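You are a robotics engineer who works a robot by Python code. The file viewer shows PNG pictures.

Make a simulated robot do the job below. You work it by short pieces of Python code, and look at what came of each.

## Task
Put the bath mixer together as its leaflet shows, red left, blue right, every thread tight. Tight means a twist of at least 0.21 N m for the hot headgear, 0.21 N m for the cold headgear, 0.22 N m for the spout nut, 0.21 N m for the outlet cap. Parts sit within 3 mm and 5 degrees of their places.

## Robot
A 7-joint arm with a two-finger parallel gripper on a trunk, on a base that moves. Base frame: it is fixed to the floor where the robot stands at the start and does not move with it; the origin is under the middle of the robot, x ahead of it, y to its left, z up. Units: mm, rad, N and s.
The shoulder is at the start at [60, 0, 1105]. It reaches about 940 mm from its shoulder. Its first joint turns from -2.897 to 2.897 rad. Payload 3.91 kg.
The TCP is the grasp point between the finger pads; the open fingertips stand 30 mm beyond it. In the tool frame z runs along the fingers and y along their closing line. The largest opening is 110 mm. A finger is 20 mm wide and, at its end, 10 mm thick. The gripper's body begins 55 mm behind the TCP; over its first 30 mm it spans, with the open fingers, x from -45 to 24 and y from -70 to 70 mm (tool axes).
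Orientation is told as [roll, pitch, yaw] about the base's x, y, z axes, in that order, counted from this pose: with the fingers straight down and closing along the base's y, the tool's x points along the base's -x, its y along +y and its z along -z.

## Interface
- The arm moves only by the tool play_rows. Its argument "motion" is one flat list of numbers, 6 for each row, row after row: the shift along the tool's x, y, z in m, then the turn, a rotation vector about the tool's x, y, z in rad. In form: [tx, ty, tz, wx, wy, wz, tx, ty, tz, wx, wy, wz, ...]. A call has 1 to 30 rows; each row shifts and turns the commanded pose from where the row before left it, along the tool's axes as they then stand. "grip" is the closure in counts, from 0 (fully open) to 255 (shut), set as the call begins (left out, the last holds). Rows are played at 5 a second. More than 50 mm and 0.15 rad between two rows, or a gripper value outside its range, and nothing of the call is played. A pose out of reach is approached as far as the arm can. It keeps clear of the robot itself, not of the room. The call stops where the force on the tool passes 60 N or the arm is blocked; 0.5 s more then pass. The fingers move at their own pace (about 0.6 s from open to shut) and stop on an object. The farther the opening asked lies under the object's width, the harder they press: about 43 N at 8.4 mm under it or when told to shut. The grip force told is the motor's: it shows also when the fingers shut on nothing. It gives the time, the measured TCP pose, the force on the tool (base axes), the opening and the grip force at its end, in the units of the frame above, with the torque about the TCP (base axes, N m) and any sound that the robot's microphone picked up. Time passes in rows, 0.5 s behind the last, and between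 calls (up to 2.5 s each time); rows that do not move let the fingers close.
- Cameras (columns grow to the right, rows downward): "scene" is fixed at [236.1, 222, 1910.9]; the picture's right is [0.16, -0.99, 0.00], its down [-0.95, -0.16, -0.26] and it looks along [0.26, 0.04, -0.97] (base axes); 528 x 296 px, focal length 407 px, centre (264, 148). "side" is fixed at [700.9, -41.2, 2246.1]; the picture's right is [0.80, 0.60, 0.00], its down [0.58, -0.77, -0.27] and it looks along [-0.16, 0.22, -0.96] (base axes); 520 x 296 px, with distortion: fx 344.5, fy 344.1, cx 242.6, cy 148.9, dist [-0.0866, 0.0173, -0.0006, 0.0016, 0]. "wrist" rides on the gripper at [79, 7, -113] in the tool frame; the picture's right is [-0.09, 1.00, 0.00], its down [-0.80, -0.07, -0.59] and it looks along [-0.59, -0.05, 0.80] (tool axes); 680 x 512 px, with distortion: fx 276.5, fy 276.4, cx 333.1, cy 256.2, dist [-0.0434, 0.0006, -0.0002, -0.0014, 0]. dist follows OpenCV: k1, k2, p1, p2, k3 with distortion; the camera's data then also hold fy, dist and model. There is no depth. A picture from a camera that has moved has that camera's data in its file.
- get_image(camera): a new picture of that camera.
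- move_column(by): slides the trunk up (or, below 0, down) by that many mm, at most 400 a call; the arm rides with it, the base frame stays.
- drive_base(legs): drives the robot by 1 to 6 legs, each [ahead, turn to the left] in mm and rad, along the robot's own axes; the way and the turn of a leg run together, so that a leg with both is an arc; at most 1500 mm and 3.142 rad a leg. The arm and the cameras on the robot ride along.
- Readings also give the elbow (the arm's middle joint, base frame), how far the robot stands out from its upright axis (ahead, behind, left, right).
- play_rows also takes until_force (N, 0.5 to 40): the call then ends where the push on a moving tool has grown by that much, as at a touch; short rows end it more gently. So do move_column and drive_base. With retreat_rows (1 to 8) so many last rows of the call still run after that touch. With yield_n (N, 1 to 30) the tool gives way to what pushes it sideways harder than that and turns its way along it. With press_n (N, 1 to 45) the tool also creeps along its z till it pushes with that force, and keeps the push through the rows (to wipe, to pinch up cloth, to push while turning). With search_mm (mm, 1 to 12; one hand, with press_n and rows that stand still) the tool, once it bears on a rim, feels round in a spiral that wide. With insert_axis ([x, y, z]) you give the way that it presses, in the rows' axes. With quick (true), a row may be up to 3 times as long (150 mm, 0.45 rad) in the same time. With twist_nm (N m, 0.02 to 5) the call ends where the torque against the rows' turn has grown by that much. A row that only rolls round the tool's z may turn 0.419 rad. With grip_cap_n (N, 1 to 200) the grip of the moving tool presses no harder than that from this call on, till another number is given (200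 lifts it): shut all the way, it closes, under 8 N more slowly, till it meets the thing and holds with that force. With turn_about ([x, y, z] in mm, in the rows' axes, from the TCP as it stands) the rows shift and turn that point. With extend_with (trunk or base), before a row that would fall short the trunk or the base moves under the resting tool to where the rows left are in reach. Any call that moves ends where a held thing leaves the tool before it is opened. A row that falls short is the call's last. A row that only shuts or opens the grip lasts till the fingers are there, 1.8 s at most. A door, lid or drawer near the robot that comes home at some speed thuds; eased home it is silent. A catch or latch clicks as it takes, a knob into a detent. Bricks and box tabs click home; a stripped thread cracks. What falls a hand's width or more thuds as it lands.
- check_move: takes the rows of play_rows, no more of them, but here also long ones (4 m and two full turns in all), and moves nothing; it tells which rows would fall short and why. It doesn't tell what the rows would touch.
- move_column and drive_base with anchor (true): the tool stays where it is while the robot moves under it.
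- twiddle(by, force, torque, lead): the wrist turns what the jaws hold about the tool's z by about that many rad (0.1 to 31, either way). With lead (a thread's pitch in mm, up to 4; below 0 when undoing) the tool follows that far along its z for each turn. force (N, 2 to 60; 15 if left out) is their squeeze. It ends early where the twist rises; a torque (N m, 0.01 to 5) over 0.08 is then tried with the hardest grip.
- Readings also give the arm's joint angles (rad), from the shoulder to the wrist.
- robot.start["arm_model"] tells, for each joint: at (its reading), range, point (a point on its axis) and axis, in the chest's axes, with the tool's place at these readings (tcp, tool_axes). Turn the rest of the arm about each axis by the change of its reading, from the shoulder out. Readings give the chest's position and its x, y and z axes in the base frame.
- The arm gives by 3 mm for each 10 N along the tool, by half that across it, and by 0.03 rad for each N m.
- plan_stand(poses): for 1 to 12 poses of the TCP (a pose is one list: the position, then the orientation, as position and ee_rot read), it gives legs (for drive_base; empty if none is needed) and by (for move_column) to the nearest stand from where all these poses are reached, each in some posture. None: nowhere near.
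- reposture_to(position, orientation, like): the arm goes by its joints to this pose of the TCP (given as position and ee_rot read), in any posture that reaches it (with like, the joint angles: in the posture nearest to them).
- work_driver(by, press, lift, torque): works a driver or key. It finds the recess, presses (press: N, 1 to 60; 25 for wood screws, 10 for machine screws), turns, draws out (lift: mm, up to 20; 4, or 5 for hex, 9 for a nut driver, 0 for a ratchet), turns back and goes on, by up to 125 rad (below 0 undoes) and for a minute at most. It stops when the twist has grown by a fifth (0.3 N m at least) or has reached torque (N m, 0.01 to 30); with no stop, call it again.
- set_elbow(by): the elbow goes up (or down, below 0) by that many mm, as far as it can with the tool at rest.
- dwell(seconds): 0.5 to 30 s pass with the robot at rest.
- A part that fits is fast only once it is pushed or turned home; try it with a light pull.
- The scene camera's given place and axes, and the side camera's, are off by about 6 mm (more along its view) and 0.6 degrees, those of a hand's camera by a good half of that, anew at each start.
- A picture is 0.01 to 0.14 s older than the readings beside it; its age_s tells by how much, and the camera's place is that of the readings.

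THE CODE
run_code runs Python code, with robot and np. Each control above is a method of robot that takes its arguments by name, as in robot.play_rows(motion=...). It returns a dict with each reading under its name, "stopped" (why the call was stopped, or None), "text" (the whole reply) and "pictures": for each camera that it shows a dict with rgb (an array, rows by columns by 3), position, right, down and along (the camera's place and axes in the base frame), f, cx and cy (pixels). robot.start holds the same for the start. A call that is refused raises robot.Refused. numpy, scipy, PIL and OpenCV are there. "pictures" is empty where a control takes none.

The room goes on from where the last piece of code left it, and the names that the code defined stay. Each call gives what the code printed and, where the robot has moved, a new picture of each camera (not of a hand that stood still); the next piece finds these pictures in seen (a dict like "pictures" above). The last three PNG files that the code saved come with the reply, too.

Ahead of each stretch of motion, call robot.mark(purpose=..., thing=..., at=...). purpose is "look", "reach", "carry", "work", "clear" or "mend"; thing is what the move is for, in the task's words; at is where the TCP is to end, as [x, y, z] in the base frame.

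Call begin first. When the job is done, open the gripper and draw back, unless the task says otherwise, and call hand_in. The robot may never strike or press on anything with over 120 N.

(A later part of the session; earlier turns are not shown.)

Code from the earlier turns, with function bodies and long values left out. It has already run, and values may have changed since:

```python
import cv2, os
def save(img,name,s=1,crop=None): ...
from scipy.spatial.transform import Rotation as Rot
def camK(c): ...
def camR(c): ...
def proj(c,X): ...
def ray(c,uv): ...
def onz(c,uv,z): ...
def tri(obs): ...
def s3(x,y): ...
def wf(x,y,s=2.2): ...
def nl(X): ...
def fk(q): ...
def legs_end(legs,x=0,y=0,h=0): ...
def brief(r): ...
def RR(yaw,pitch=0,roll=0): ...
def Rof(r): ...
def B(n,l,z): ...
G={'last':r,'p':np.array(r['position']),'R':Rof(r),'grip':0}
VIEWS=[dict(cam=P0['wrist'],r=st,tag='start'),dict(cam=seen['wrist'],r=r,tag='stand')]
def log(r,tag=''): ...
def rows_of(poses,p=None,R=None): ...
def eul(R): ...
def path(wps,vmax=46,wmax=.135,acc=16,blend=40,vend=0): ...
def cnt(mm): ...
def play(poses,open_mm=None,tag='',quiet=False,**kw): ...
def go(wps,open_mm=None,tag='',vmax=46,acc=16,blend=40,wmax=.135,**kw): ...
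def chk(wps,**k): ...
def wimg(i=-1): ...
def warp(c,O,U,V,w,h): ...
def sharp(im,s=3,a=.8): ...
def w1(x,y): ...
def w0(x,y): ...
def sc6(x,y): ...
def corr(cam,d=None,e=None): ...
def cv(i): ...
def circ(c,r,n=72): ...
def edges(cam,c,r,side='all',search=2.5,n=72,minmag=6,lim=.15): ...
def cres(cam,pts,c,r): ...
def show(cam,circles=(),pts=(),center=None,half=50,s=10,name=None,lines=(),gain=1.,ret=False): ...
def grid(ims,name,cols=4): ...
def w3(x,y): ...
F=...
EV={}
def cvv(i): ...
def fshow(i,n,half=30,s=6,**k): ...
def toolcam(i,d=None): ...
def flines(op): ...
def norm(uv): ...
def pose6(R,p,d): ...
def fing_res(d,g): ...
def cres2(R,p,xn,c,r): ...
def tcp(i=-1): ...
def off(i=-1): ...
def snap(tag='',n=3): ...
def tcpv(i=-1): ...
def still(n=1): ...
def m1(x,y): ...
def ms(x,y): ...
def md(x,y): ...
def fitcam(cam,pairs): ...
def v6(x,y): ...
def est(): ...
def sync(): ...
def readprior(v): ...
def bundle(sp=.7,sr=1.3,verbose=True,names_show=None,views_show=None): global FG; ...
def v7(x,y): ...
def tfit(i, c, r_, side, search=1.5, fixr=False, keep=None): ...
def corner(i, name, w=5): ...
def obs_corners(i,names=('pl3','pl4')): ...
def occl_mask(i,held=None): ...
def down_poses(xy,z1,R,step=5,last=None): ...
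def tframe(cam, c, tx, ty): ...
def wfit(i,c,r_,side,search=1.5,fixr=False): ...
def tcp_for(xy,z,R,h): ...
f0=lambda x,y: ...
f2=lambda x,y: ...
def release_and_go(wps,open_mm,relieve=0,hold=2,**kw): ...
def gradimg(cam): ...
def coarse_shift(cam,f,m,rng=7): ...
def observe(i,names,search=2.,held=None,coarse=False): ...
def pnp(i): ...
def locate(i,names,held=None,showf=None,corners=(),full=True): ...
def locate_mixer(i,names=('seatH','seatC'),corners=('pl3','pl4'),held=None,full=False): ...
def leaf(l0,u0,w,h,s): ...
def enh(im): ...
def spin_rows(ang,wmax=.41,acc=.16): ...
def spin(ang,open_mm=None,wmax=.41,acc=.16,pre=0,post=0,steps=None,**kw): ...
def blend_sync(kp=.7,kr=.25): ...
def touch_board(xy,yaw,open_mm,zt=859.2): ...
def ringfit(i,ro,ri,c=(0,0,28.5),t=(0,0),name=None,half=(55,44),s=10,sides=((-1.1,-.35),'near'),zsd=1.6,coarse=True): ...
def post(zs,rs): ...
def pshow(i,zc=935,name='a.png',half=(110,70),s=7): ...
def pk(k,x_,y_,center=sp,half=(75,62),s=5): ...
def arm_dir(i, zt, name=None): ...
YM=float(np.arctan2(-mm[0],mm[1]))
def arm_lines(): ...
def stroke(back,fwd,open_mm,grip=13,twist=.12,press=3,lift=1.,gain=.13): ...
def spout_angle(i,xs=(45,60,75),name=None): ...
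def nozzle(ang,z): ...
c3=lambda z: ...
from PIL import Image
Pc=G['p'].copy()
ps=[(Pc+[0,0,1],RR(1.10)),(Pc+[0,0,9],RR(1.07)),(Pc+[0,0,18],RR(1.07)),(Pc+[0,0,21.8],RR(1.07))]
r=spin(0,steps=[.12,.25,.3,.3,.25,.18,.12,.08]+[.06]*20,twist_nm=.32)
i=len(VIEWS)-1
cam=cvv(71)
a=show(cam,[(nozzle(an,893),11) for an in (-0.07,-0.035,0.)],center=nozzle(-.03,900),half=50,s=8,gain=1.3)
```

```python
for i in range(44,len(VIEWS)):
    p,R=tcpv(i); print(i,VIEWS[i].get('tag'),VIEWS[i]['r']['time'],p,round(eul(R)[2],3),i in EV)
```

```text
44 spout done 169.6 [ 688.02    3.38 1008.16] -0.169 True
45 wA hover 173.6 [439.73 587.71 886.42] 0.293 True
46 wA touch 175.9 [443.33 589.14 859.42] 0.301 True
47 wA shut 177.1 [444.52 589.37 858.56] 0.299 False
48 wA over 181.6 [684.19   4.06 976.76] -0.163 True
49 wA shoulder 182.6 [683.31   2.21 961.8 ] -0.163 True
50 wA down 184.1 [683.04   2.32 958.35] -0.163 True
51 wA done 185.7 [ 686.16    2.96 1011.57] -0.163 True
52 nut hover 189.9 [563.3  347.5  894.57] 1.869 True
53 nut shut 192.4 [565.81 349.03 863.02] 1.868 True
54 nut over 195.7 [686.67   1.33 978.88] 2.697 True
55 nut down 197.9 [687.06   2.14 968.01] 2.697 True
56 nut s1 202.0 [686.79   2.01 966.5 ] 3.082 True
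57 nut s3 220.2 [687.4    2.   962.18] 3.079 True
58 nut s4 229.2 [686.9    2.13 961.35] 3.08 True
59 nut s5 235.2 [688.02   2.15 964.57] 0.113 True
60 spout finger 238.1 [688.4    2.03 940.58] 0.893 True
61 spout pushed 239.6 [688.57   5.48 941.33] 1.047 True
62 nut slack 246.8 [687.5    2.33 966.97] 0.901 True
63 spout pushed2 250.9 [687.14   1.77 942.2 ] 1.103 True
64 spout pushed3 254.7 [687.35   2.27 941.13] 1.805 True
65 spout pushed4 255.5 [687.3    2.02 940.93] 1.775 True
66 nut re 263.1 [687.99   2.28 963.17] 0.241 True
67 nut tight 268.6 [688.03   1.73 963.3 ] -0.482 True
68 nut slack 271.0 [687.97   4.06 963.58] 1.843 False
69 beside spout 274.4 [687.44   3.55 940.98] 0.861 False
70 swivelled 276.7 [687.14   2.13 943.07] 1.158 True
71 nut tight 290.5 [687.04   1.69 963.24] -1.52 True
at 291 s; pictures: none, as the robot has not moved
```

```python
p,R=tcpv(71); G['p']=np.array([687.1,2.1,963.6]); G['R']=R.copy()
robot.mark(purpose='mend',thing='spout nut and spout (slacken, set the spout with more allowance for the drag)',at=[687,2,942])
r=spin(-2.42,wmax=.3,acc=.1)
Pc=G['p'].copy()
print(eul(G['R']))
ps=[(Pc,G['R'])]*2+[(np.r_[Pc[:2],z],RR(.9)) for z in (960,952,944.5,941.5)]
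r=play(ps,open_mm=110)
snap('beside spout')
ps=[(G['p'].copy(),RR(y)) for y in (0.96,1.0,1.04,1.075,1.11,1.14,1.165,1.185,1.197)]
r=play(ps,twist_nm=.25)
snap('swivelled')
i=len(VIEWS)-1
p,R=locate_mixer(i,names=('seatC',),corners=('pl3',))
a=show(cvv(i),[(nozzle(an,893),11) for an in (0.11,0.15,0.19)],center=nozzle(.15,900),half=50,s=8,gain=1.3)
Image.fromarray(a).save('/tmp/nz.png')
Image.fromarray(spout_angle(i)).save('/tmp/sa.png')
```

```text
{'stopped': None, 'time': 293.3, 'position': [688.3, 1.0, 964.1], 'ee_rot': [-0.005, 0.003, 0.907], 'ft_force': [-0.1, 2.8, 0.2], 'torque': [-0.02, -0.16, -0.03], 'opening': 33.1, 'finger_force': 21.2}
  | joint angles: [0.681, 0.641, 0.127, 1.714, -0.113, 0.794, -1.072] | joints allow a turn about the tool's z of: [4.887, -2.618]
[-0.   0.   0.9]
{'stopped': None, 'time': 295.4, 'position': [686.2, 2.2, 942.3], 'ee_rot': [0.004, -0.001, 0.902], 'ft_force': [0.2, 0.8, 0.2], 'torque': [0.0, -0.02, 0.01], 'opening': 109.5, 'finger_force': 0.0}
  | joint angles: [0.682, 0.679, 0.126, 1.723, -0.112, 0.749, -1.07] | joints allow a turn about the tool's z of: [4.887, -2.618]
  meas-cmd [-0.9  0.1  0.8] [3.3 2.5 2. ]
view 72 beside spout tcp [687.05   2.47 941.15] eul [0.0025, -0.0021, 0.9025] off [-0.05  0.37 -0.35]
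{'stopped': None, 'time': 297.5, 'position': [686.2, 1.8, 941.4], 'ee_rot': [0.004, 0.001, 1.198], 'ft_force': [-0.2, -0.1, -0.2], 'torque': [-0.03, -0.01, 0.01], 'opening': 109.5, 'finger_force': 0.0}
  | joint angles: [0.735, 0.684, 0.197, 1.721, -0.183, 0.757, -1.312] | joints allow a turn about the tool's z of: [5.236, -2.269]
  meas-cmd [-0.9 -0.3 -0.1] [0.5 4.1 1. ]
view 73 swivelled tcp [686.89   1.24 939.75] eul [0.0048, 0.0027, 1.1983] off [-0.21 -0.86 -1.75]
vis tcp [686.8    1.75 941.41] [0.0047, 0.0015, 1.1988] EV [ 0.27  1.14 -1.1   1.26 -0.31  0.37] mad 0.38 {'seatC': [0.5, -1.0]}
at 297 s; pictures: scene, wrist, side, nz.png, sa.png
```

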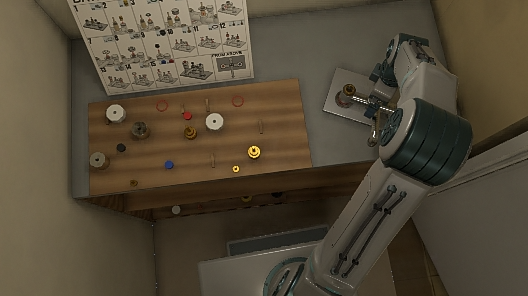

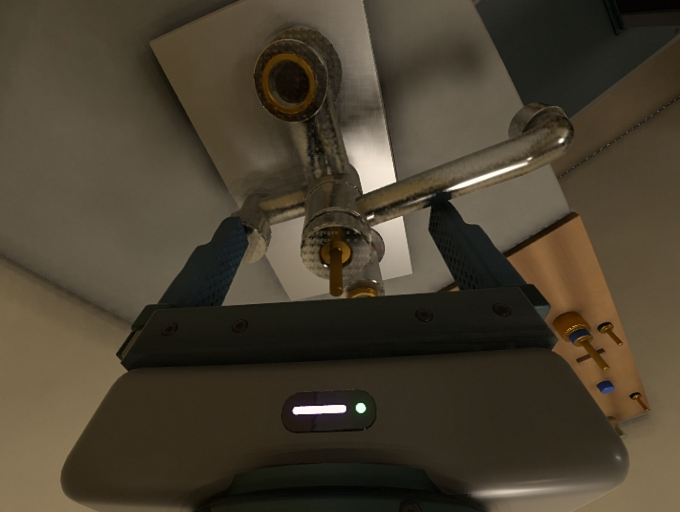

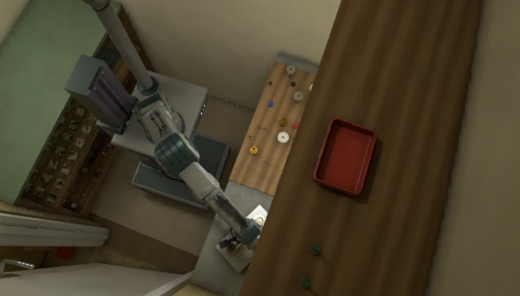

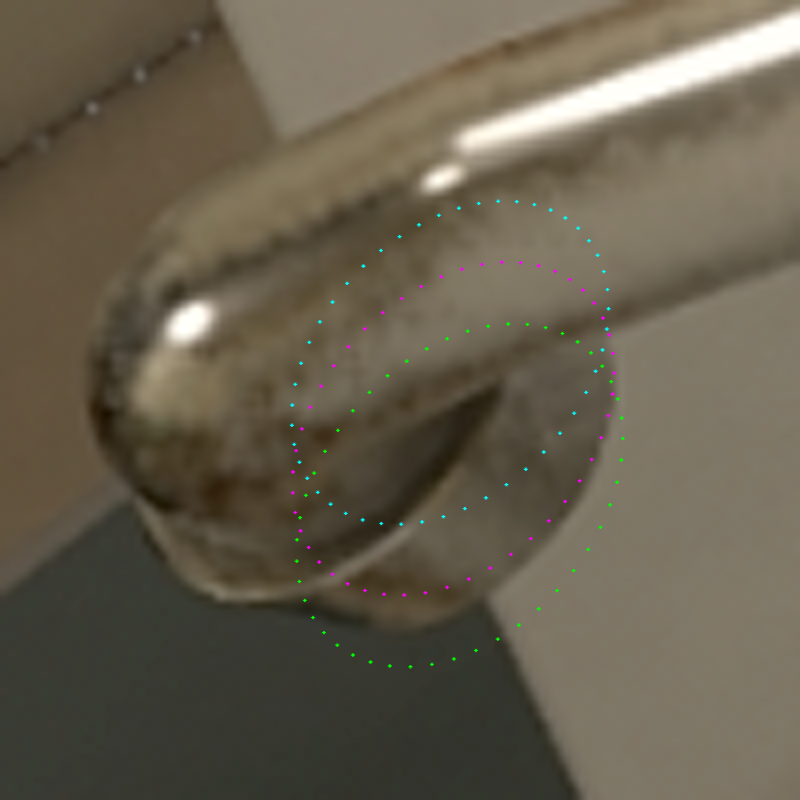

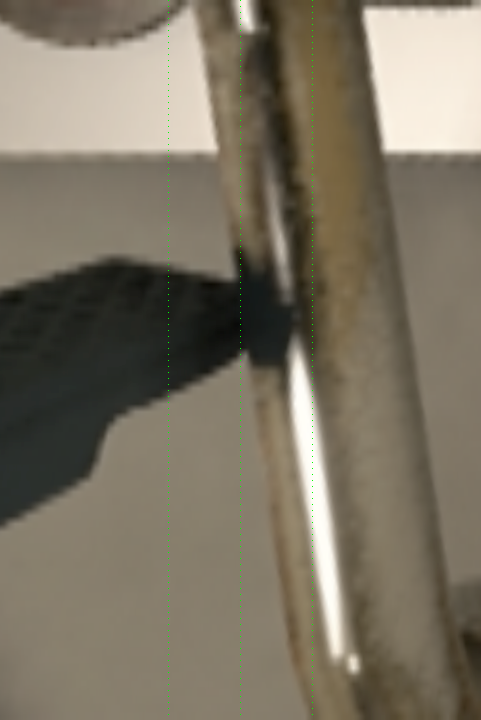

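```python
robot.mark(purpose='work',thing='spout nut (tighten)',at=[687,2,964])
Pc=G['p'].copy()+[.2,.3,0]
ps=[(Pc+[0,0,1],RR(1.14)),(Pc+[0,0,9],RR(1.11)),(Pc+[0,0,18],RR(1.11)),(Pc+[0,0,21.8],RR(1.11))]
r=play(ps)
r=robot.play_rows(motion=[0.]*6,grip=255,grip_cap_n=24); log(r); brief(r)
r=spin(0,steps=[.12,.25,.3,.3,.22,.14,.1,.08]+[.06]*22,twist_nm=.32)
snap('nut tight')
i=len(VIEWS)-1
p,R=locate_mixer(i,names=('seatH',),corners=())
a=show(cvv(i),[(nozzle(an,893),11) for an in (-0.035,0.,.035)],center=nozzle(0,900),half=50,s=8,gain=1.3)
Image.fromarray(a).save('/tmp/nz.png')
Image.fromarray(spout_angle(i)).save('/tmp/sa.png')
```

```text
{'stopped': None, 'time': 298.6, 'position': [687.5, 0.4, 963.8], 'ee_rot': [0.0, -0.003, 1.115], 'ft_force': [-0.8, -0.2, 0.1], 'torque': [0.02, 0.0, 0.02], 'opening': 109.5, 'finger_force': 0.1}
  | joint angles: [0.73, 0.642, 0.185, 1.716, -0.154, 0.796, -1.253] | joints allow a turn about the tool's z of: [5.236, -2.443]
  meas-cmd [ 0.2 -2.   0.5] [ 2.7 -1.3  5. ]
{'stopped': None, 'time': 302.0, 'position': [687.2, 1.4, 963.6], 'ee_rot': [0.002, -0.003, 1.115], 'ft_force': [0.2, 0.4, -0.1], 'torque': [0.02, 0.01, 0.01], 'opening': 34.1, 'finger_force': 20.7}
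  | mean force: [-0.05, 0.12, 0.09] | joint angles: [0.73, 0.644, 0.185, 1.714, -0.154, 0.798, -1.253] | joints allow a turn about the tool's z of: [5.236, -2.443]
{'stopped': 'stopped in row 28: the torque grew by the amount asked; the commanded pose is now the measured one', 'time': 310.8, 'position': [685.6, 2.0, 963.4], 'ee_rot': [-0.003, -0.002, -1.519], 'ft_force': [-1.0, -0.8, 0.6], 'torque': [0.04, 0.06, -0.05], 'opening': 33.3, 'finger_force': 22.2}
  | joint angles: [0.257, 0.688, -0.463, 1.714, 0.389, 0.834, 0.958] | joints allow a turn about the tool's z of: [2.618, -5.061] | stopped in row 28: the torque grew by the amount asked; the commanded pose is now the measured one
view 74 nut tight tcp [686.57   1.39 962.38] eul [-0.0035, -0.0019, -1.5181] off [-0.73 -1.01 -0.92]
vis tcp [687.18   1.54 963.16] [-0.0028, -0.002, -1.5184] EV [ 0.53  0.33 -0.73  0.05 -0.49 -0.65] mad 0.08 {'seatH': [-2.0, 0.0]}
at 311 s; pictures: scene, wrist, side, nz.png, sa.png
```

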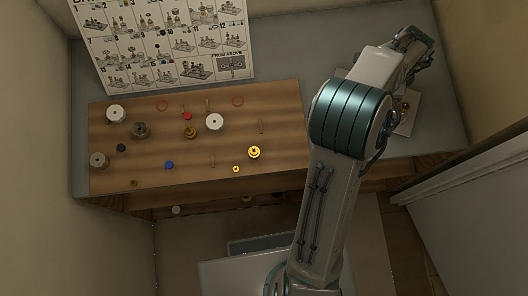

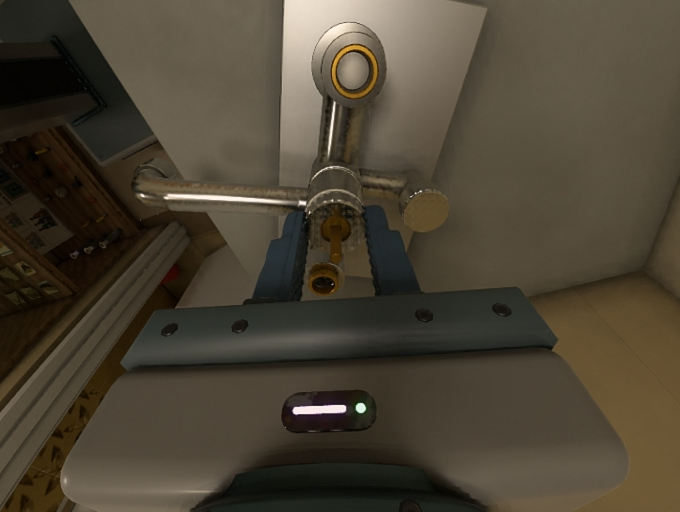

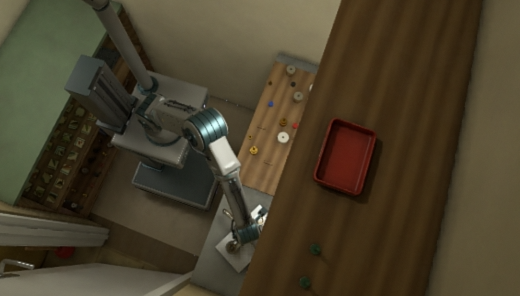

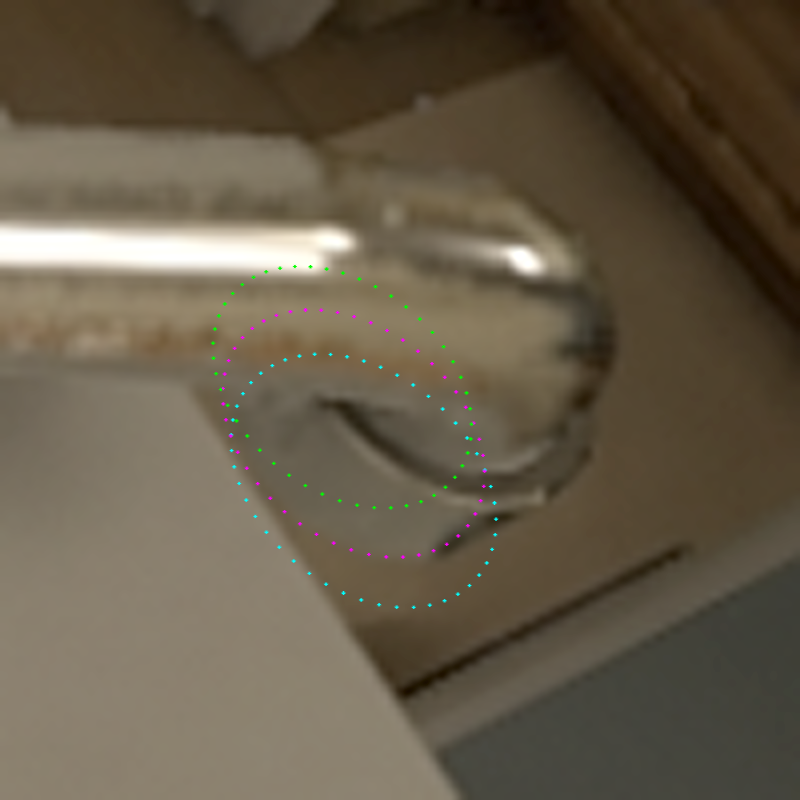

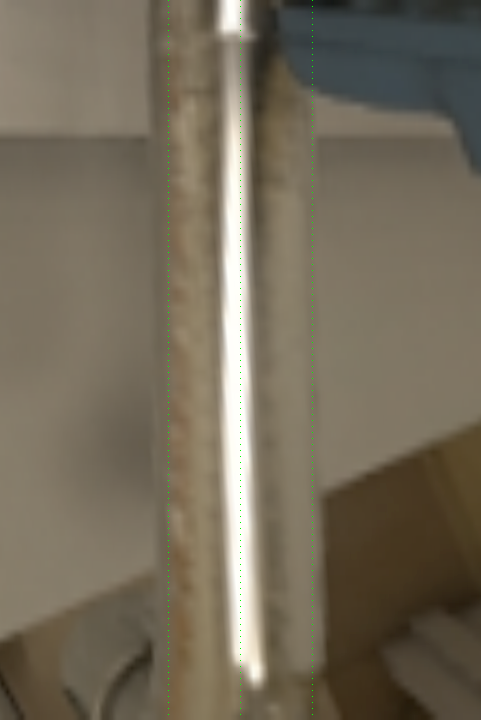

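```python
for i in range(0,44):
    p,R=tcpv(i); print(i,VIEWS[i].get('tag'),p,eul(R).round(2),i in EV)
import os; print([f for f in os.listdir('/tmp') if f.endswith('png')])
print(F.keys()); 
for k in F: print(k,F[k])
```

```text
0 start [ 372.05  176.38 1155.8 ] [ 0. -0. -0.] True
1 stand [ 410.61  406.33 1155.8 ] [ 0.   -0.    0.33] True
2 leaflet [ 533.91  509.19 1101.68] [ 0.   -0.78  0.3 ] False
3 yellow hover [414.33 636.9  934.37] [0.  0.  0.8] True
4 yellow grasp [416.39 636.05 874.03] [ 0.  -0.   0.8] True
5 yellow shut [415.71 635.42 874.12] [0.  0.  0.8] True
6 mixer way [ 712.41  108.55 1004.67] [-0.   -0.   -0.05] True
7 outlet hover [753.52  -8.28 979.74] [-0.    0.   -0.17] True
8 outlet near [752.15  -8.38 938.24] [ 0.01 -0.   -0.17] True
9 valve in [750.54  -8.35 923.19] [ 0.    0.   -0.17] False
10 valve press [749.9   -8.34 922.52] [ 0.   -0.   -0.17] False
11 valve done [751.32  -8.61 971.21] [-0.    0.01 -0.17] True
12 green hover [399.16 567.9  891.53] [ 0.   -0.   -0.17] True
13 green touch [395.73 567.07 859.39] [ 0.   -0.   -0.17] True
14 green shut [395.74 566.77 859.33] [-0.   -0.   -0.17] True
15 green shut2 [395.72 567.22 859.42] [-0.   -0.   -0.17] False
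16 green over [749.44 -10.25 932.03] [ 0.   -0.   -0.17] True
17 green over2 [749.02  -7.97 931.95] [ 0.   -0.   -0.17] True
18 green down [749.29  -9.86 921.69] [ 0.   -0.   -0.17] True
19 green centred [750.13  -8.56 921.65] [ 0.   -0.   -0.17] True
20 green done [749.81  -7.54 970.92] [ 0.   -0.   -0.17] True
21 cap hover [639.52 508.   906.75] [ 0.   -0.01  0.29] True
22 cap shut [637.19 507.22 866.68] [-0.   0.   0.3] True
23 cap over [751.53 -10.02 931.2 ] [-0.    0.   -0.17] True
24 cap down [750.46  -8.52 931.8 ] [ 0.   -0.01 -0.17] True
25 cap search [750.59  -8.66 930.12] [ 0.   -0.01 -0.19] True
26 cap turn1 [749.78  -8.14 928.89] [-0.    0.    2.95] True
27 cap front [750.17  -9.   929.41] [ 0.   -0.   -0.16] True
28 cap s2 [750.03  -8.39 927.57] [0.   0.   3.01] True
29 cap s3 [750.07  -8.37 924.47] [-0.    0.01  3.02] True
30 cap s4 [750.31  -8.9  919.73] [ 0.  -0.  -0.8] True
31 cap tight [749.67  -9.84 918.94] [ 0.  -0.  -1.5] True
32 wB hover [468.81 468.62 885.84] [-0.   0.   0.3] True
33 wB touch [472.01 467.81 859.45] [ 0.  -0.   0.3] True
34 wB shut [470.78 468.06 859.7 ] [ 0.  -0.   0.3] False
35 wB shut again [470.78 468.06 859.7 ] [ 0.  -0.   0.3] False
36 wB over [686.21   2.98 975.3 ] [ 0.    0.   -0.16] True
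37 wB shoulder [683.57   2.46 963.21] [ 0.    0.   -0.16] True
38 wB down [684.24   1.97 922.02] [ 0.    0.   -0.17] True
39 wB done [ 685.11    0.72 1009.3 ] [ 0.    0.   -0.17] True
40 spout hover [561.68 215.66 915.14] [ 0.    0.01 -2.54] True
41 spout shut [562.05 215.38 866.4 ] [ 0.    0.   -2.54] True
42 spout over [688.44   3.68 980.2 ] [ 0.   -0.   -0.18] True
43 spout down [688.26   1.59 929.97] [-0.    0.   -0.17] True
['nz.png', 'w.png', 'sa.png']
dict_keys(['wA', 'wB', 'green', 'ringA', 'blue', 'red', 'yellow', 'black', 'shroudB', 'seatH', 'seatC', 'stem', 'outlet', 'flange', 'valve', 'cap', 'hub', 'nut', 'ringB'])
wA {'c': array([442.05, 589.71, 830.37]), 'r': [np.float64(18.802479304414565), np.float64(11.710218047517529)], 'sides': ['far', 'near'], 'sd': array([0.21, 0.19, 0.3 ])}
wB {'c': array([470.3 , 468.59, 830.37]), 'r': [np.float64(18.773316006188335), np.float64(11.757313560789115)], 'sides': ['far', 'near'], 'sd': array([0.18, 0.17, 0.3 ])}
green {'c': array([396.31, 565.93, 830.91]), 'r': [np.float64(12.103467707537511), np.float64(7.554519993843338)], 'sides': ['far', 'near'], 'sd': array([0.2 , 0.19, 0.27])}
ringA {'c': array([600.47, 579.4 , 830.19]), 'r': [np.float64(17.18634626352773), np.float64(12.81754217454555)], 'sides': ['far', 'near'], 'sd': array([0.25, 0.21, 0.36])}
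blue {'c': array([436.64, 520.66, 840.54]), 'r': [np.float64(10.54401806372856)], 'sides': ['all'], 'sd': array([0.19, 0.17, 0.3 ])}
red {'c': array([580.72, 500.63, 840.57]), 'r': [np.float64(10.652690928561274)], 'sides': ['all'], 'sd': array([0.21, 0.17, 0.31])}
yellow {'c': array([415.42, 635.28, 850.29]), 'r': [np.float64(7.033575151113739)], 'sides': ['all'], 'sd': array([0.25, 0.25, 0.37])}
black {'c': array([460.9 , 657.9 , 846.07]), 'r': [np.float64(10.965335429962172)], 'sides': ['far'], 'sd': array([0.29, 0.29, 0.39])}
shroudB {'c': array([515.28, 613.47, 865.8 ]), 'r': [np.float64(20.161481368990138), np.float64(5.008086518030271)], 'sides': ['far', 'all'], 'sd': array([0.24, 0.22, 0.33])}
seatH {'c': array([699.59,  75.98, 907.16]), 'r': [np.float64(11.782266446863389), np.float64(9.977860842214591)], 'sides': ['far', 'near'], 'sd': array([0.15, 0.15, 0.41])}
seatC {'c': array([674.66, -71.56, 907.13]), 'r': [np.float64(12.418430852722059), np.float64(9.754508205068904)], 'sides': ['far', 'near'], 'sd': array([0.14, 0.18, 0.41])}
stem {'c': array([687.59,   1.53, 967.39]), 'r': [np.float64(3.005104280982626)], 'sides': ['all'], 'sd': array([0.18, 0.21, 0.46])}
outlet {'c': array([750.04,  -8.56, 890.71]), 'r': [np.float64(12.131638728448417), np.float64(8.035170649315416)], 'sides': ['far', 'near'], 'sd': array([0.22, 0.18, 0.54])}
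flange {'c': array([687.61,   1.54, 889.4 ]), 'r': [np.float64(20.094120126175252)], 'sides': ['near'], 'sd': array([0.18, 0.2 , 0.52])}
valve {'c': array([750.95,  -8.92, 899.01]), 'r': [7.0], 'sides': ['all']}
cap {'c': array([637.07, 507.51, 847.65]), 'r': [np.float64(15.667830315489816)], 'sides': ['all'], 'sd': array([0.27, 0.2 , 0.35])}
hub {'c': array([562.43, 215.34, 862.67]), 'r': [np.float64(18.9122191138388), np.float64(11.56767552790268)], 'sides': ['all', 'all'], 'sd': array([0.23, 0.23, 0.42])}
nut {'c': array([564.43, 347.55, 841.92]), 'r': [np.float64(17.56081137519112), np.float64(8.652567448239875)], 'sides': ['far', 'all'], 'sd': array([0.2 , 0.19, 0.39])}
ringB {'c': array([647.54, 371.58, 831.13]), 'r': [np.float64(17.162451179169768), np.float64(12.794068363227812)], 'sides': ['far', 'near'], 'sd': array([0.24, 0.2 , 0.4 ])}
at 311 s; pictures: none, as the robot has not moved
```

```python
im=VIEWS[2]['cam']['rgb']
Image.fromarray(cv2.resize(im[::-1,::-1] if False else im,None,fx=2,fy=2,interpolation=cv2.INTER_CUBIC)).save('/tmp/l.png')
ims=[show(cvv(i),center=F['black']['c']-[0,0,6],half=40,s=6,gain=1.8) for i in (3,12,45,46,32,21)]
Image.fromarray(np.vstack([np.hstack(ims[:3]),np.hstack(ims[3:])])).save('/tmp/k.png')
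```

```text
at 311 s; pictures: l.png, k.png
```

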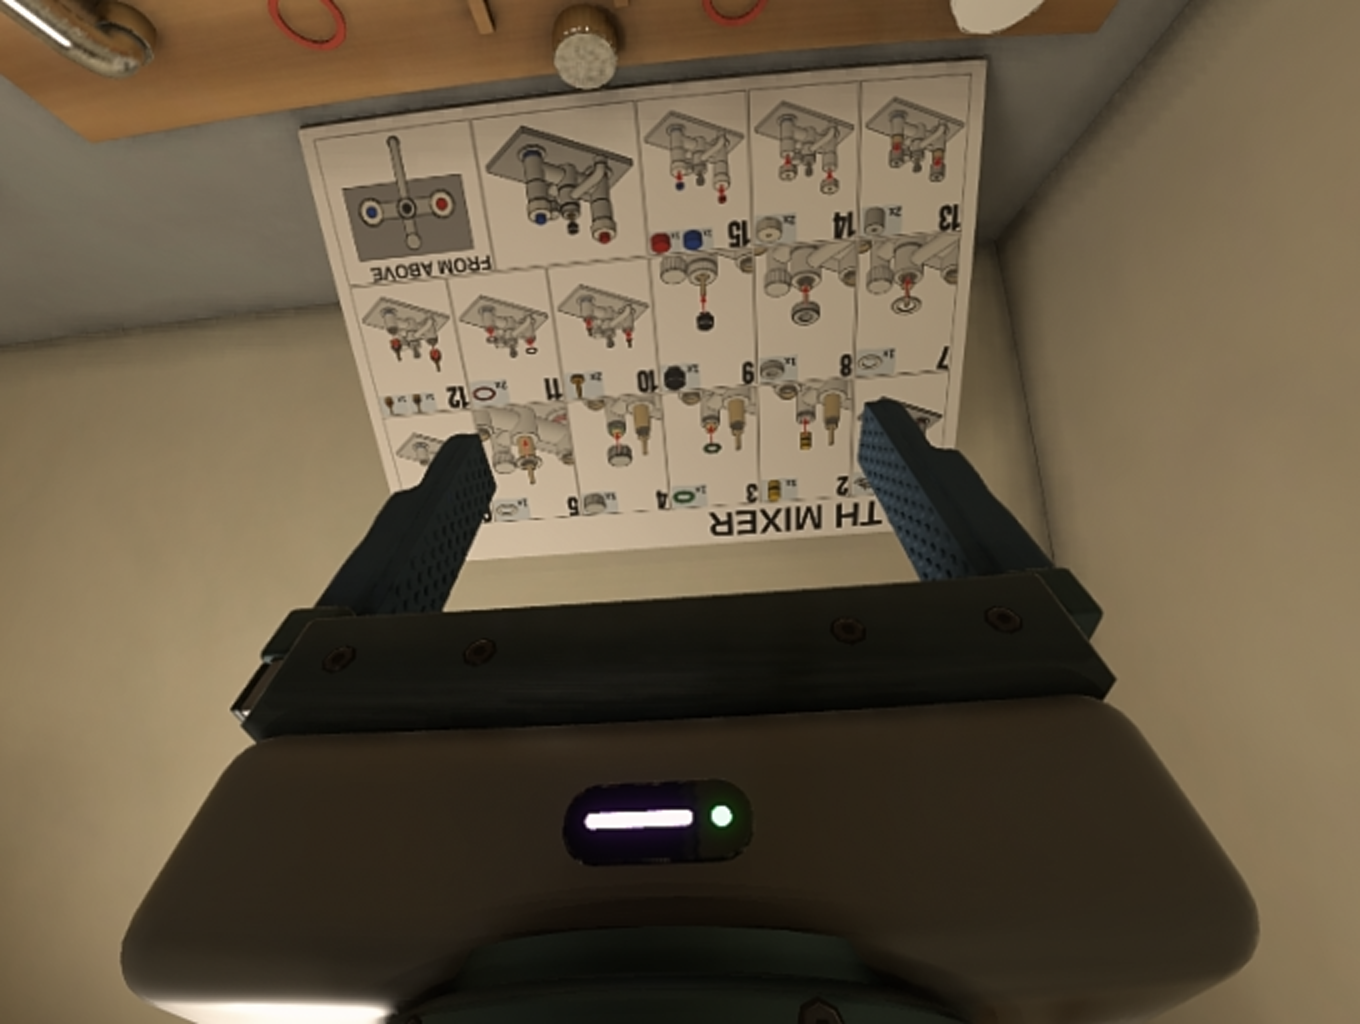

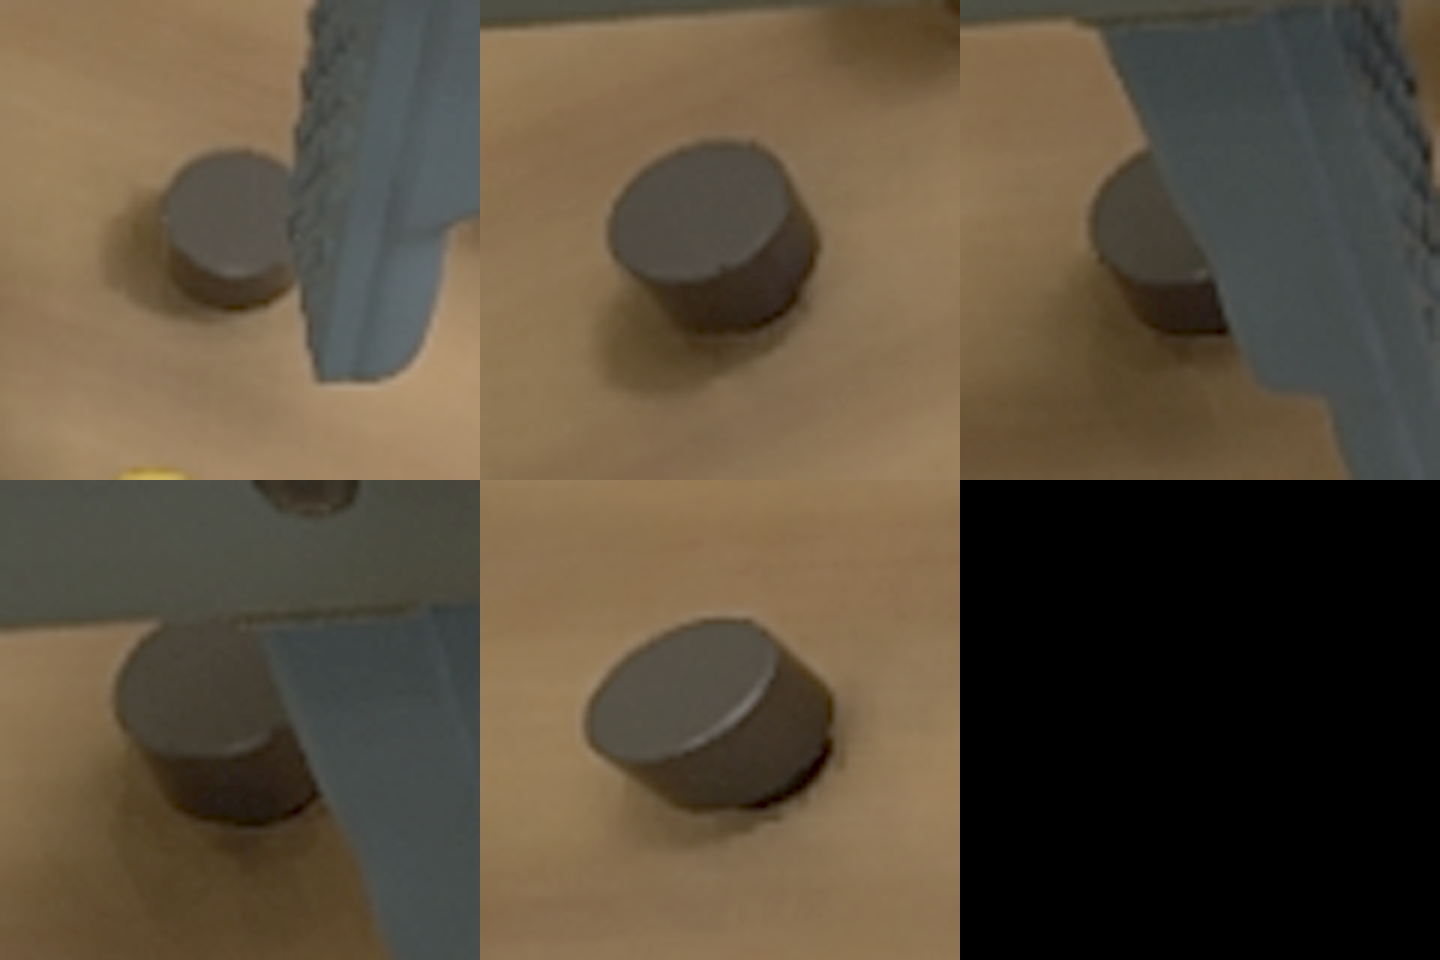

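```python
p,R=tcpv(74); G['p']=np.array([686.8,1.8,963.3]); G['R']=R.copy()
K=F['black']['c']
robot.mark(purpose='reach',thing='black diverter knob',at=[float(K[0]),float(K[1]),864.])
r=release_and_go([(np.r_[G['p'][:2],1015],-1.45),(np.r_[K[:2],975],.3),(np.r_[K[:2],890],.3)],42,hold=2,blend=30)
snap('knob hover'); i=len(VIEWS)-1
p,R=locate(i,['black','shroudB'],showf=['black'])
show(cvv(i),[(F['black']['c'],F['black']['r'][0])],center=F['black']['c'],half=50,s=8,gain=1.8,name='/tmp/k.png');
```

```text
{'stopped': None, 'time': 316.1, 'position': [458.5, 656.5, 889.0], 'ee_rot': [-0.001, -0.003, 0.3], 'ft_force': [0.5, -0.2, 0.0], 'torque': [0.01, -0.01, -0.02], 'opening': 41.4, 'finger_force': 0.0}
  | joint angles: [-0.71, 0.89, 0.038, 1.464, -0.044, 0.785, 0.796] | joints allow a turn about the tool's z of: [2.793, -4.363]
  meas-cmd [-2.4 -1.4 -1. ] [-0.1 -3.2 -0. ]
view 75 knob hover tcp [460.56 657.69 890.04] eul [0.0012, -0.0032, 0.2989] off [-0.34 -0.2   0.04]
vis tcp [459.48 657.5  889.51] [0.0007, -0.003, 0.2994] EV [ 0.05 -1.18 -0.22 -0.17  0.11  0.68] mad 0.1 {'black': [-0.5, 0.5], 'shroudB': [-0.5, 0.5]}
  black [460.88 657.97 846.08] [10.94] +- [0.26 0.25 0.37] in tool [-1.35  0.01 43.43]
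at 316 s; pictures: scene, wrist, side, k.png
```

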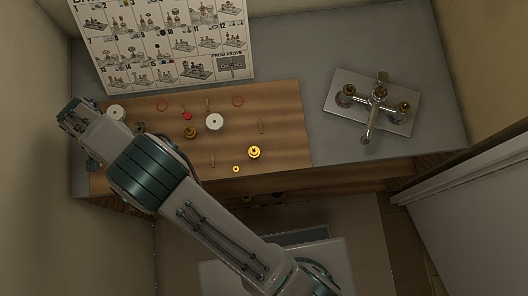

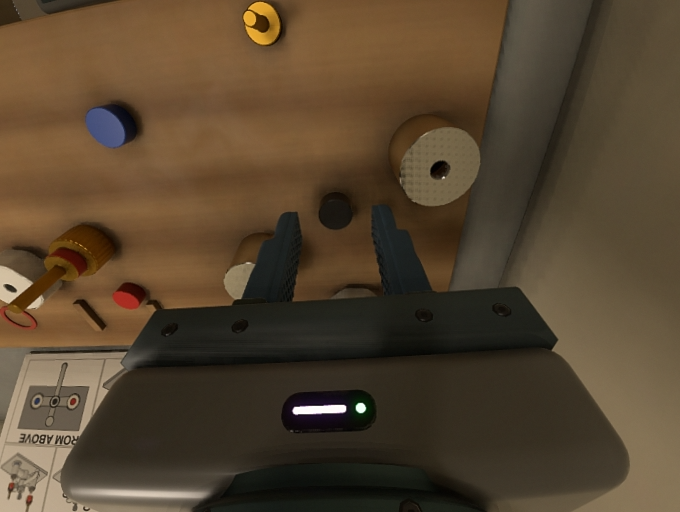

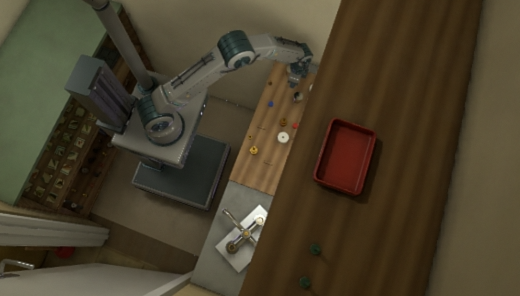

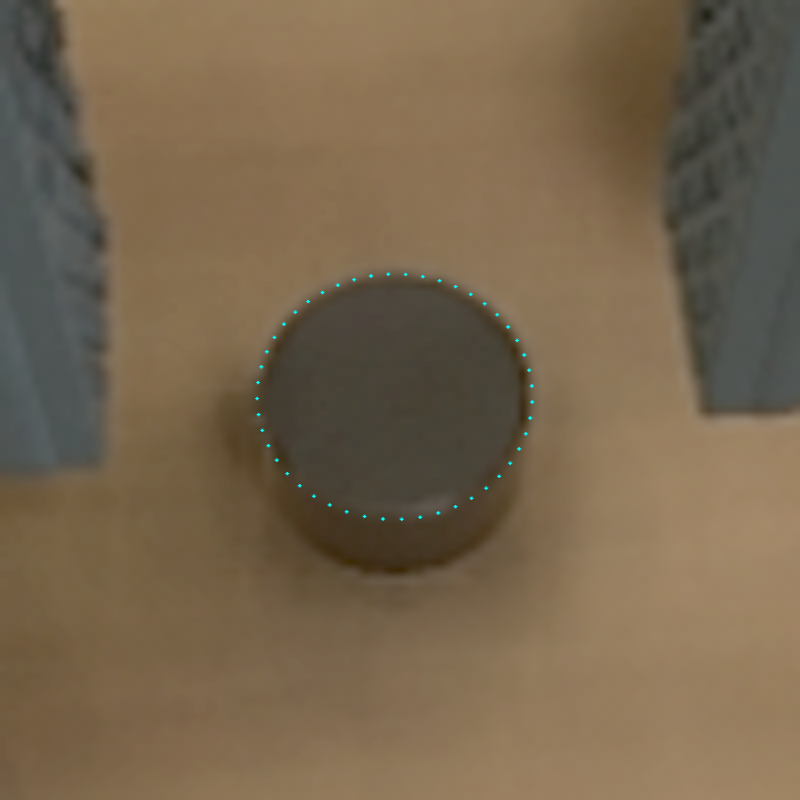

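```python
K=F['black']['c']
xy=G['p'][:2]+.7*(K[:2]-p[:2])
r=go([(np.r_[xy,863.],.3)],blend=5)
r=robot.play_rows(motion=[0.]*6,grip=255,grip_cap_n=30); log(r); brief(r)
snap('knob shut'); i=len(VIEWS)-1
show(cvv(i),[(F['black']['c'],F['black']['r'][0])],center=F['black']['c'],half=50,s=8,gain=1.8,name='/tmp/k.png');
```

```text
{'stopped': None, 'time': 317.2, 'position': [460.0, 659.2, 862.4], 'ee_rot': [-0.001, -0.001, 0.3], 'ft_force': [0.1, -1.0, -0.7], 'torque': [0.01, 0.0, -0.01], 'opening': 41.4, 'finger_force': 0.1}
  | joint angles: [-0.71, 0.941, 0.035, 1.456, -0.044, 0.744, 0.796] | joints allow a turn about the tool's z of: [2.793, -4.363]
  meas-cmd [-1.88  0.97 -0.6 ] [-0.7 -1.3 -0. ]
{'stopped': None, 'time': 318.1, 'position': [460.2, 659.1, 862.0], 'ee_rot': [-0.001, -0.001, 0.3], 'ft_force': [0.6, 0.2, 0.6], 'torque': [-0.04, 0.0, 0.02], 'opening': 20.9, 'finger_force': 27.7}
  | mean force: [-0.17, -0.23, 0.34] | joint angles: [-0.71, 0.942, 0.035, 1.456, -0.044, 0.744, 0.796] | joints allow a turn about the tool's z of: [2.793, -4.363]
view 76 knob shut tcp [460.07 658.96 860.16] eul [-0.0005, -0.002, 0.3] off [-1.82  0.73 -2.84]
at 318 s; pictures: scene, wrist, side, k.png
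```

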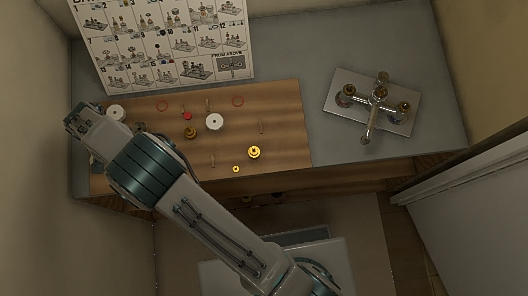

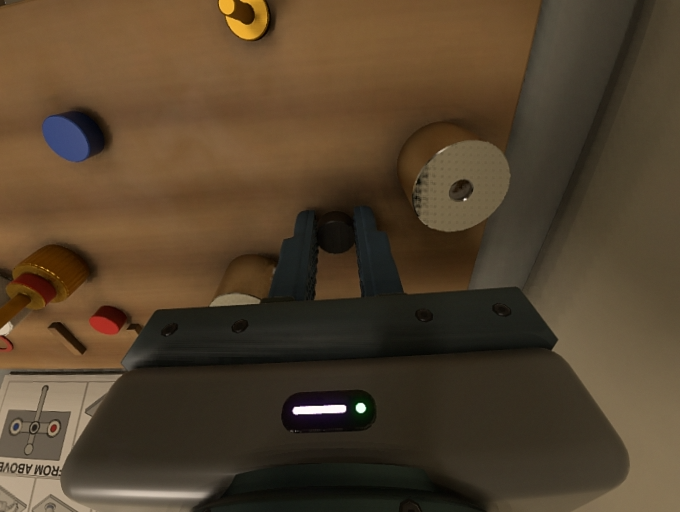

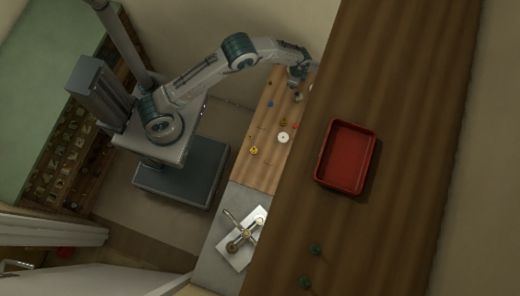

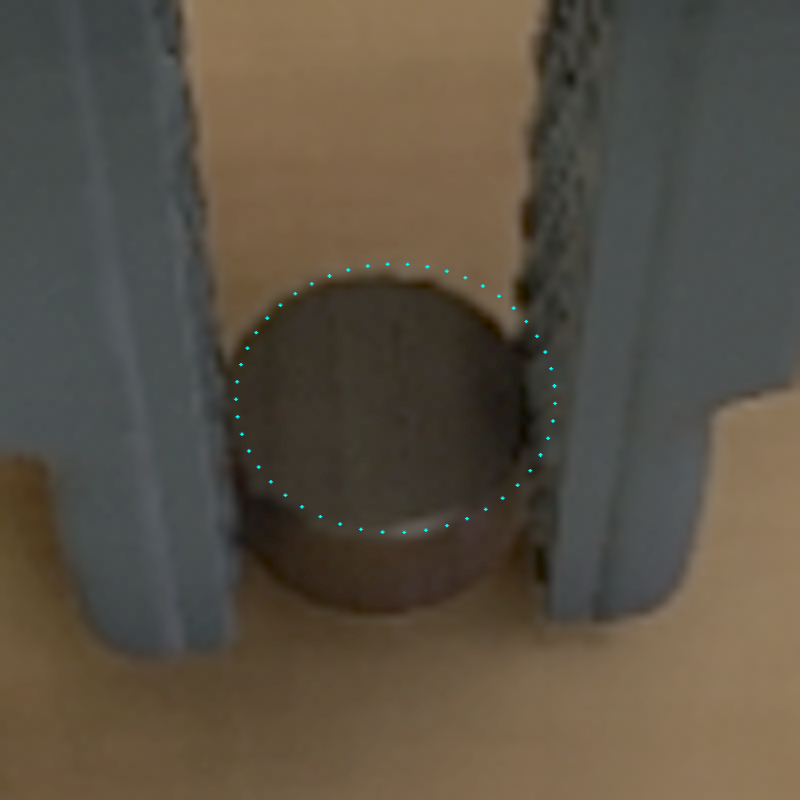

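```python
p,R=locate(76,['blue','red'],showf=[])
hz=(R.T@(F['black']['c']-p))[2]; print(hz)
c,rr,pts=tfit(76,[-.5,0,hz],10.95,'far',search=2.5,fixr=True); print(c,rr)
c2,rr2,pts2=tfit(76,c+[0,0,11.5],10.95,'near',search=2.5,fixr=True); print(c2,rr2)
a=show(toolcam(76),[(c,rr),(c2,rr2)],[pts,pts2],center=c,half=35,s=10,gain=1.8)
b=show(cvv(75),[(F['black']['c'],10.95),(F['black']['c']-[0,0,11.5],10.95)],center=F['black']['c'],half=35,s=10,gain=1.8)
Image.fromarray(np.hstack([a,b])).save('/tmp/k.png')
```

```text
vis tcp [460.36 658.34 861.15] [-0.0009, -0.0016, 0.2999] EV [-0.6   0.77 -0.7  -0.41  0.48  0.15] mad 0.14 {'blue': [2.0, -0.5], 'red': [1.5, -0.5]}
15.071101954227009
[-0.49  0.19 15.07] 10.942367012611271
[-0.87 -0.04 26.57] 10.947472455333578
at 318 s; pictures: k.png
```

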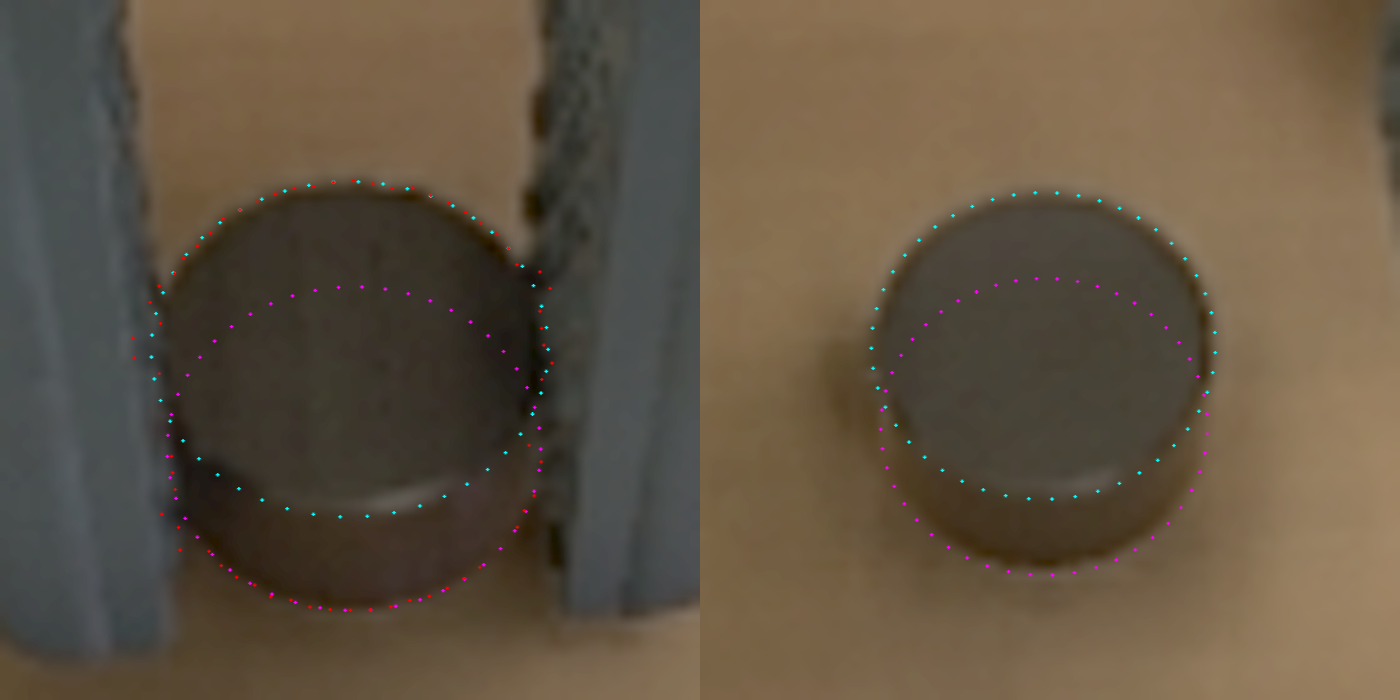

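```python
H=np.array([-.6,.1,32.])
ST=F['stem']['c'].copy()
robot.mark(purpose='carry',thing='black diverter knob',at=[float(ST[0]),float(ST[1]),990.])
Rv=RR(YM); t=tcp_for(ST,1007,Rv,H)
r=go([(np.r_[G['p'][:2],965],.3),(np.r_[t[:2]+[-20,60],1030],YM),(np.r_[t[:2],1024],YM),(t,YM)],blend=40)
snap('knob over'); i=len(VIEWS)-1
p,R=locate_mixer(i,corners=('pl1','pl2'),held=(12,14,33))
print('knob bottom',p+R@H,'stem',ST)
a=show(cvv(i),[(ST,3),(ST-[0,0,10],3),(ST-[0,0,20],3),(p+R@[-.6,.1,15.07],10.95)],center=ST,half=45,s=10,gain=1.6,name='/tmp/k.png')
```

```text
{'stopped': None, 'time': 322.6, 'position': [685.5, 2.9, 1007.5], 'ee_rot': [-0.005, 0.0, -0.158], 'ft_force': [-0.8, -0.9, -0.7], 'torque': [0.02, -0.01, 0.05], 'opening': 20.9, 'finger_force': 27.9}
  | joint angles: [0.44, 0.574, -0.201, 1.693, 0.134, 0.887, -0.202] | joints allow a turn about the tool's z of: [3.84, -3.665]
  meas-cmd [-1.39  1.27  0.5 ] [-4.9  0.8  8.5]
view 77 knob over tcp [ 685.37    2.39 1006.52] eul [-0.0054, -0.001, -0.1587] off [-1.52  0.76 -0.48]
vis tcp [ 686.11    2.73 1006.63] [-0.005, -0.0011, -0.1594] EV [ 0.51  0.57  0.29  0.06  0.03 -0.77] mad 0.15 {'seatH': [0.0, -1.0], 'seatC': [-0.5, -1.0]}
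knob bottom [686.73   2.57 974.63] stem [687.49   1.63 967.38]
at 323 s; pictures: scene, wrist, side, k.png
```

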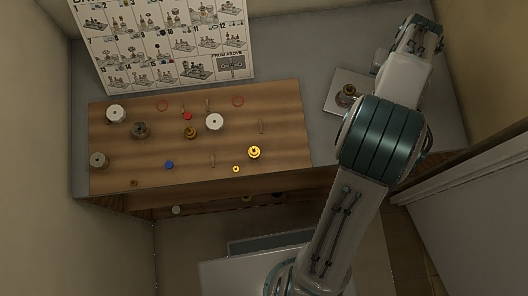

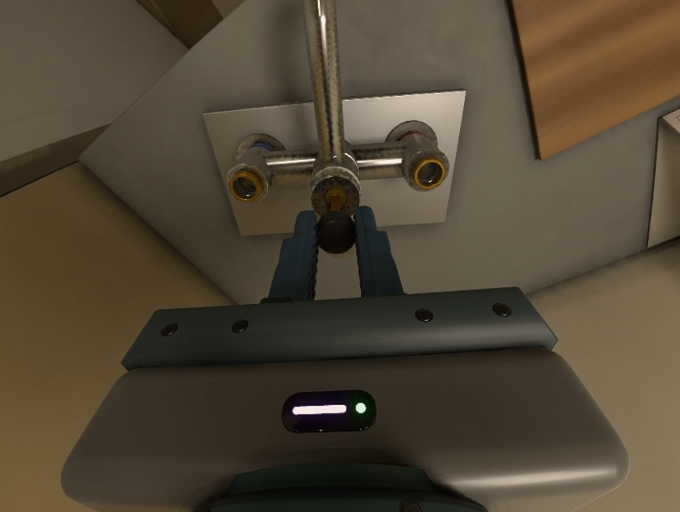

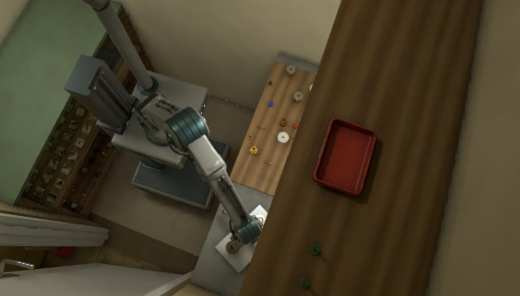

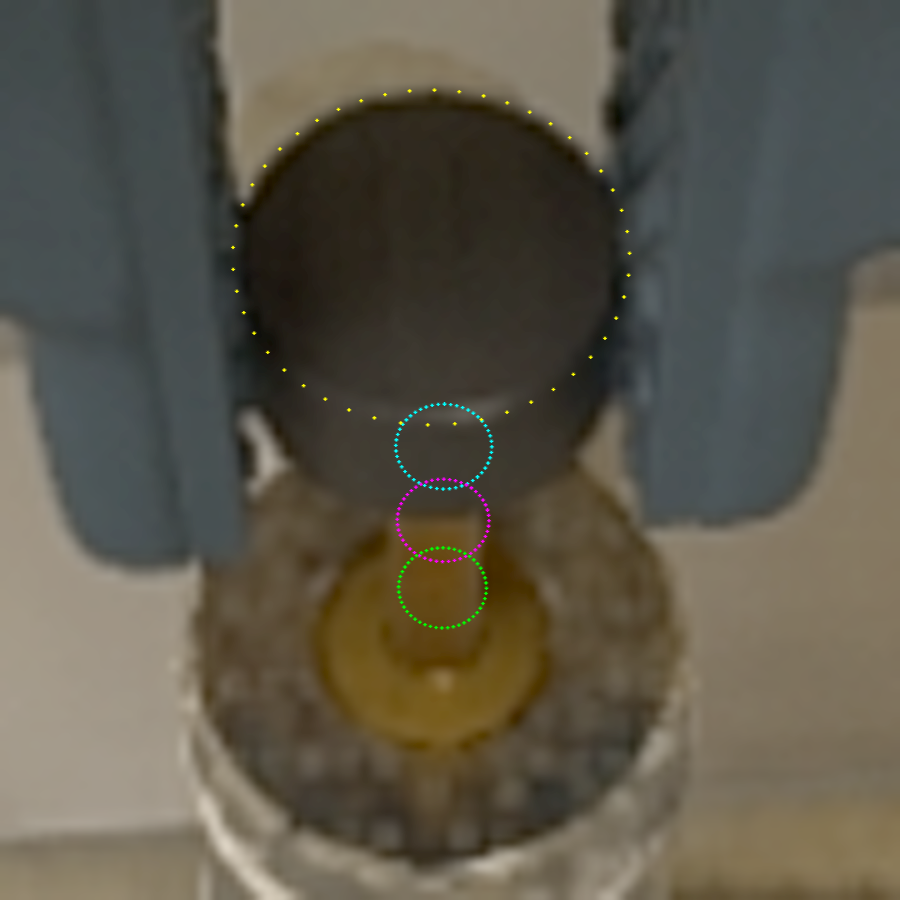

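```python
xy=G['p'][:2]+[.5,-.5]
Rv=Rot.from_rotvec([.002,0,0]).as_matrix()@G['R']
r=play(down_poses(xy,983,Rv,step=3),until_force=5)
snap('knob down'); i=len(VIEWS)-1
p,R=locate_mixer(i,corners=('pl1','pl2'),held=(12,14,33))
print('knob bottom',p+R@H,'stem',ST)
a=show(cvv(i),[(ST,3),(ST-[0,0,10],3),(ST-[0,0,20],3),(p+R@[-.6,.1,15.07],10.95)],center=ST,half=45,s=10,gain=1.6,name='/tmp/k.png')
```

```text
{'stopped': "stopped in row 8: the force on the tool changed by as much as was asked; the commanded pose now lies on the row's line, as far along as the tool got", 'time': 324.6, 'position': [686.7, 2.5, 991.8], 'ee_rot': [0.001, 0.003, -0.171], 'ft_force': [-1.9, 0.4, 1.8], 'torque': [-0.06, -0.03, 0.03], 'opening': 20.9, 'finger_force': 28.3}
  | joint angles: [0.449, 0.602, -0.195, 1.698, 0.147, 0.859, -0.206] | joints allow a turn about the tool's z of: [3.84, -3.665] | heard: snap | stopped in row 8: the force on the tool changed by as much as was asked; the commanded pose now lies on the row's line, as far along as the tool got
  meas-cmd [-0.69  1.37  8.8 ] [-0.5  2.8 -4.5]
view 78 knob down tcp [685.28   1.78 990.06] eul [0.0009, 0.0017, -0.1687] off [-2.1   0.65  7.06]
vis tcp [686.77   2.18 991.  ] [0.001, 0.0013, -0.1682] EV [ 0.7   1.59  0.04  0.38 -0.44  0.35] mad 0.19 {'seatH': [-0.5, -1.5], 'seatC': [-0.5, -2.0]}
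knob bottom [687.35   2.22 959.  ] stem [687.49   1.63 967.38]
at 325 s; pictures: scene, wrist, side, k.png
```

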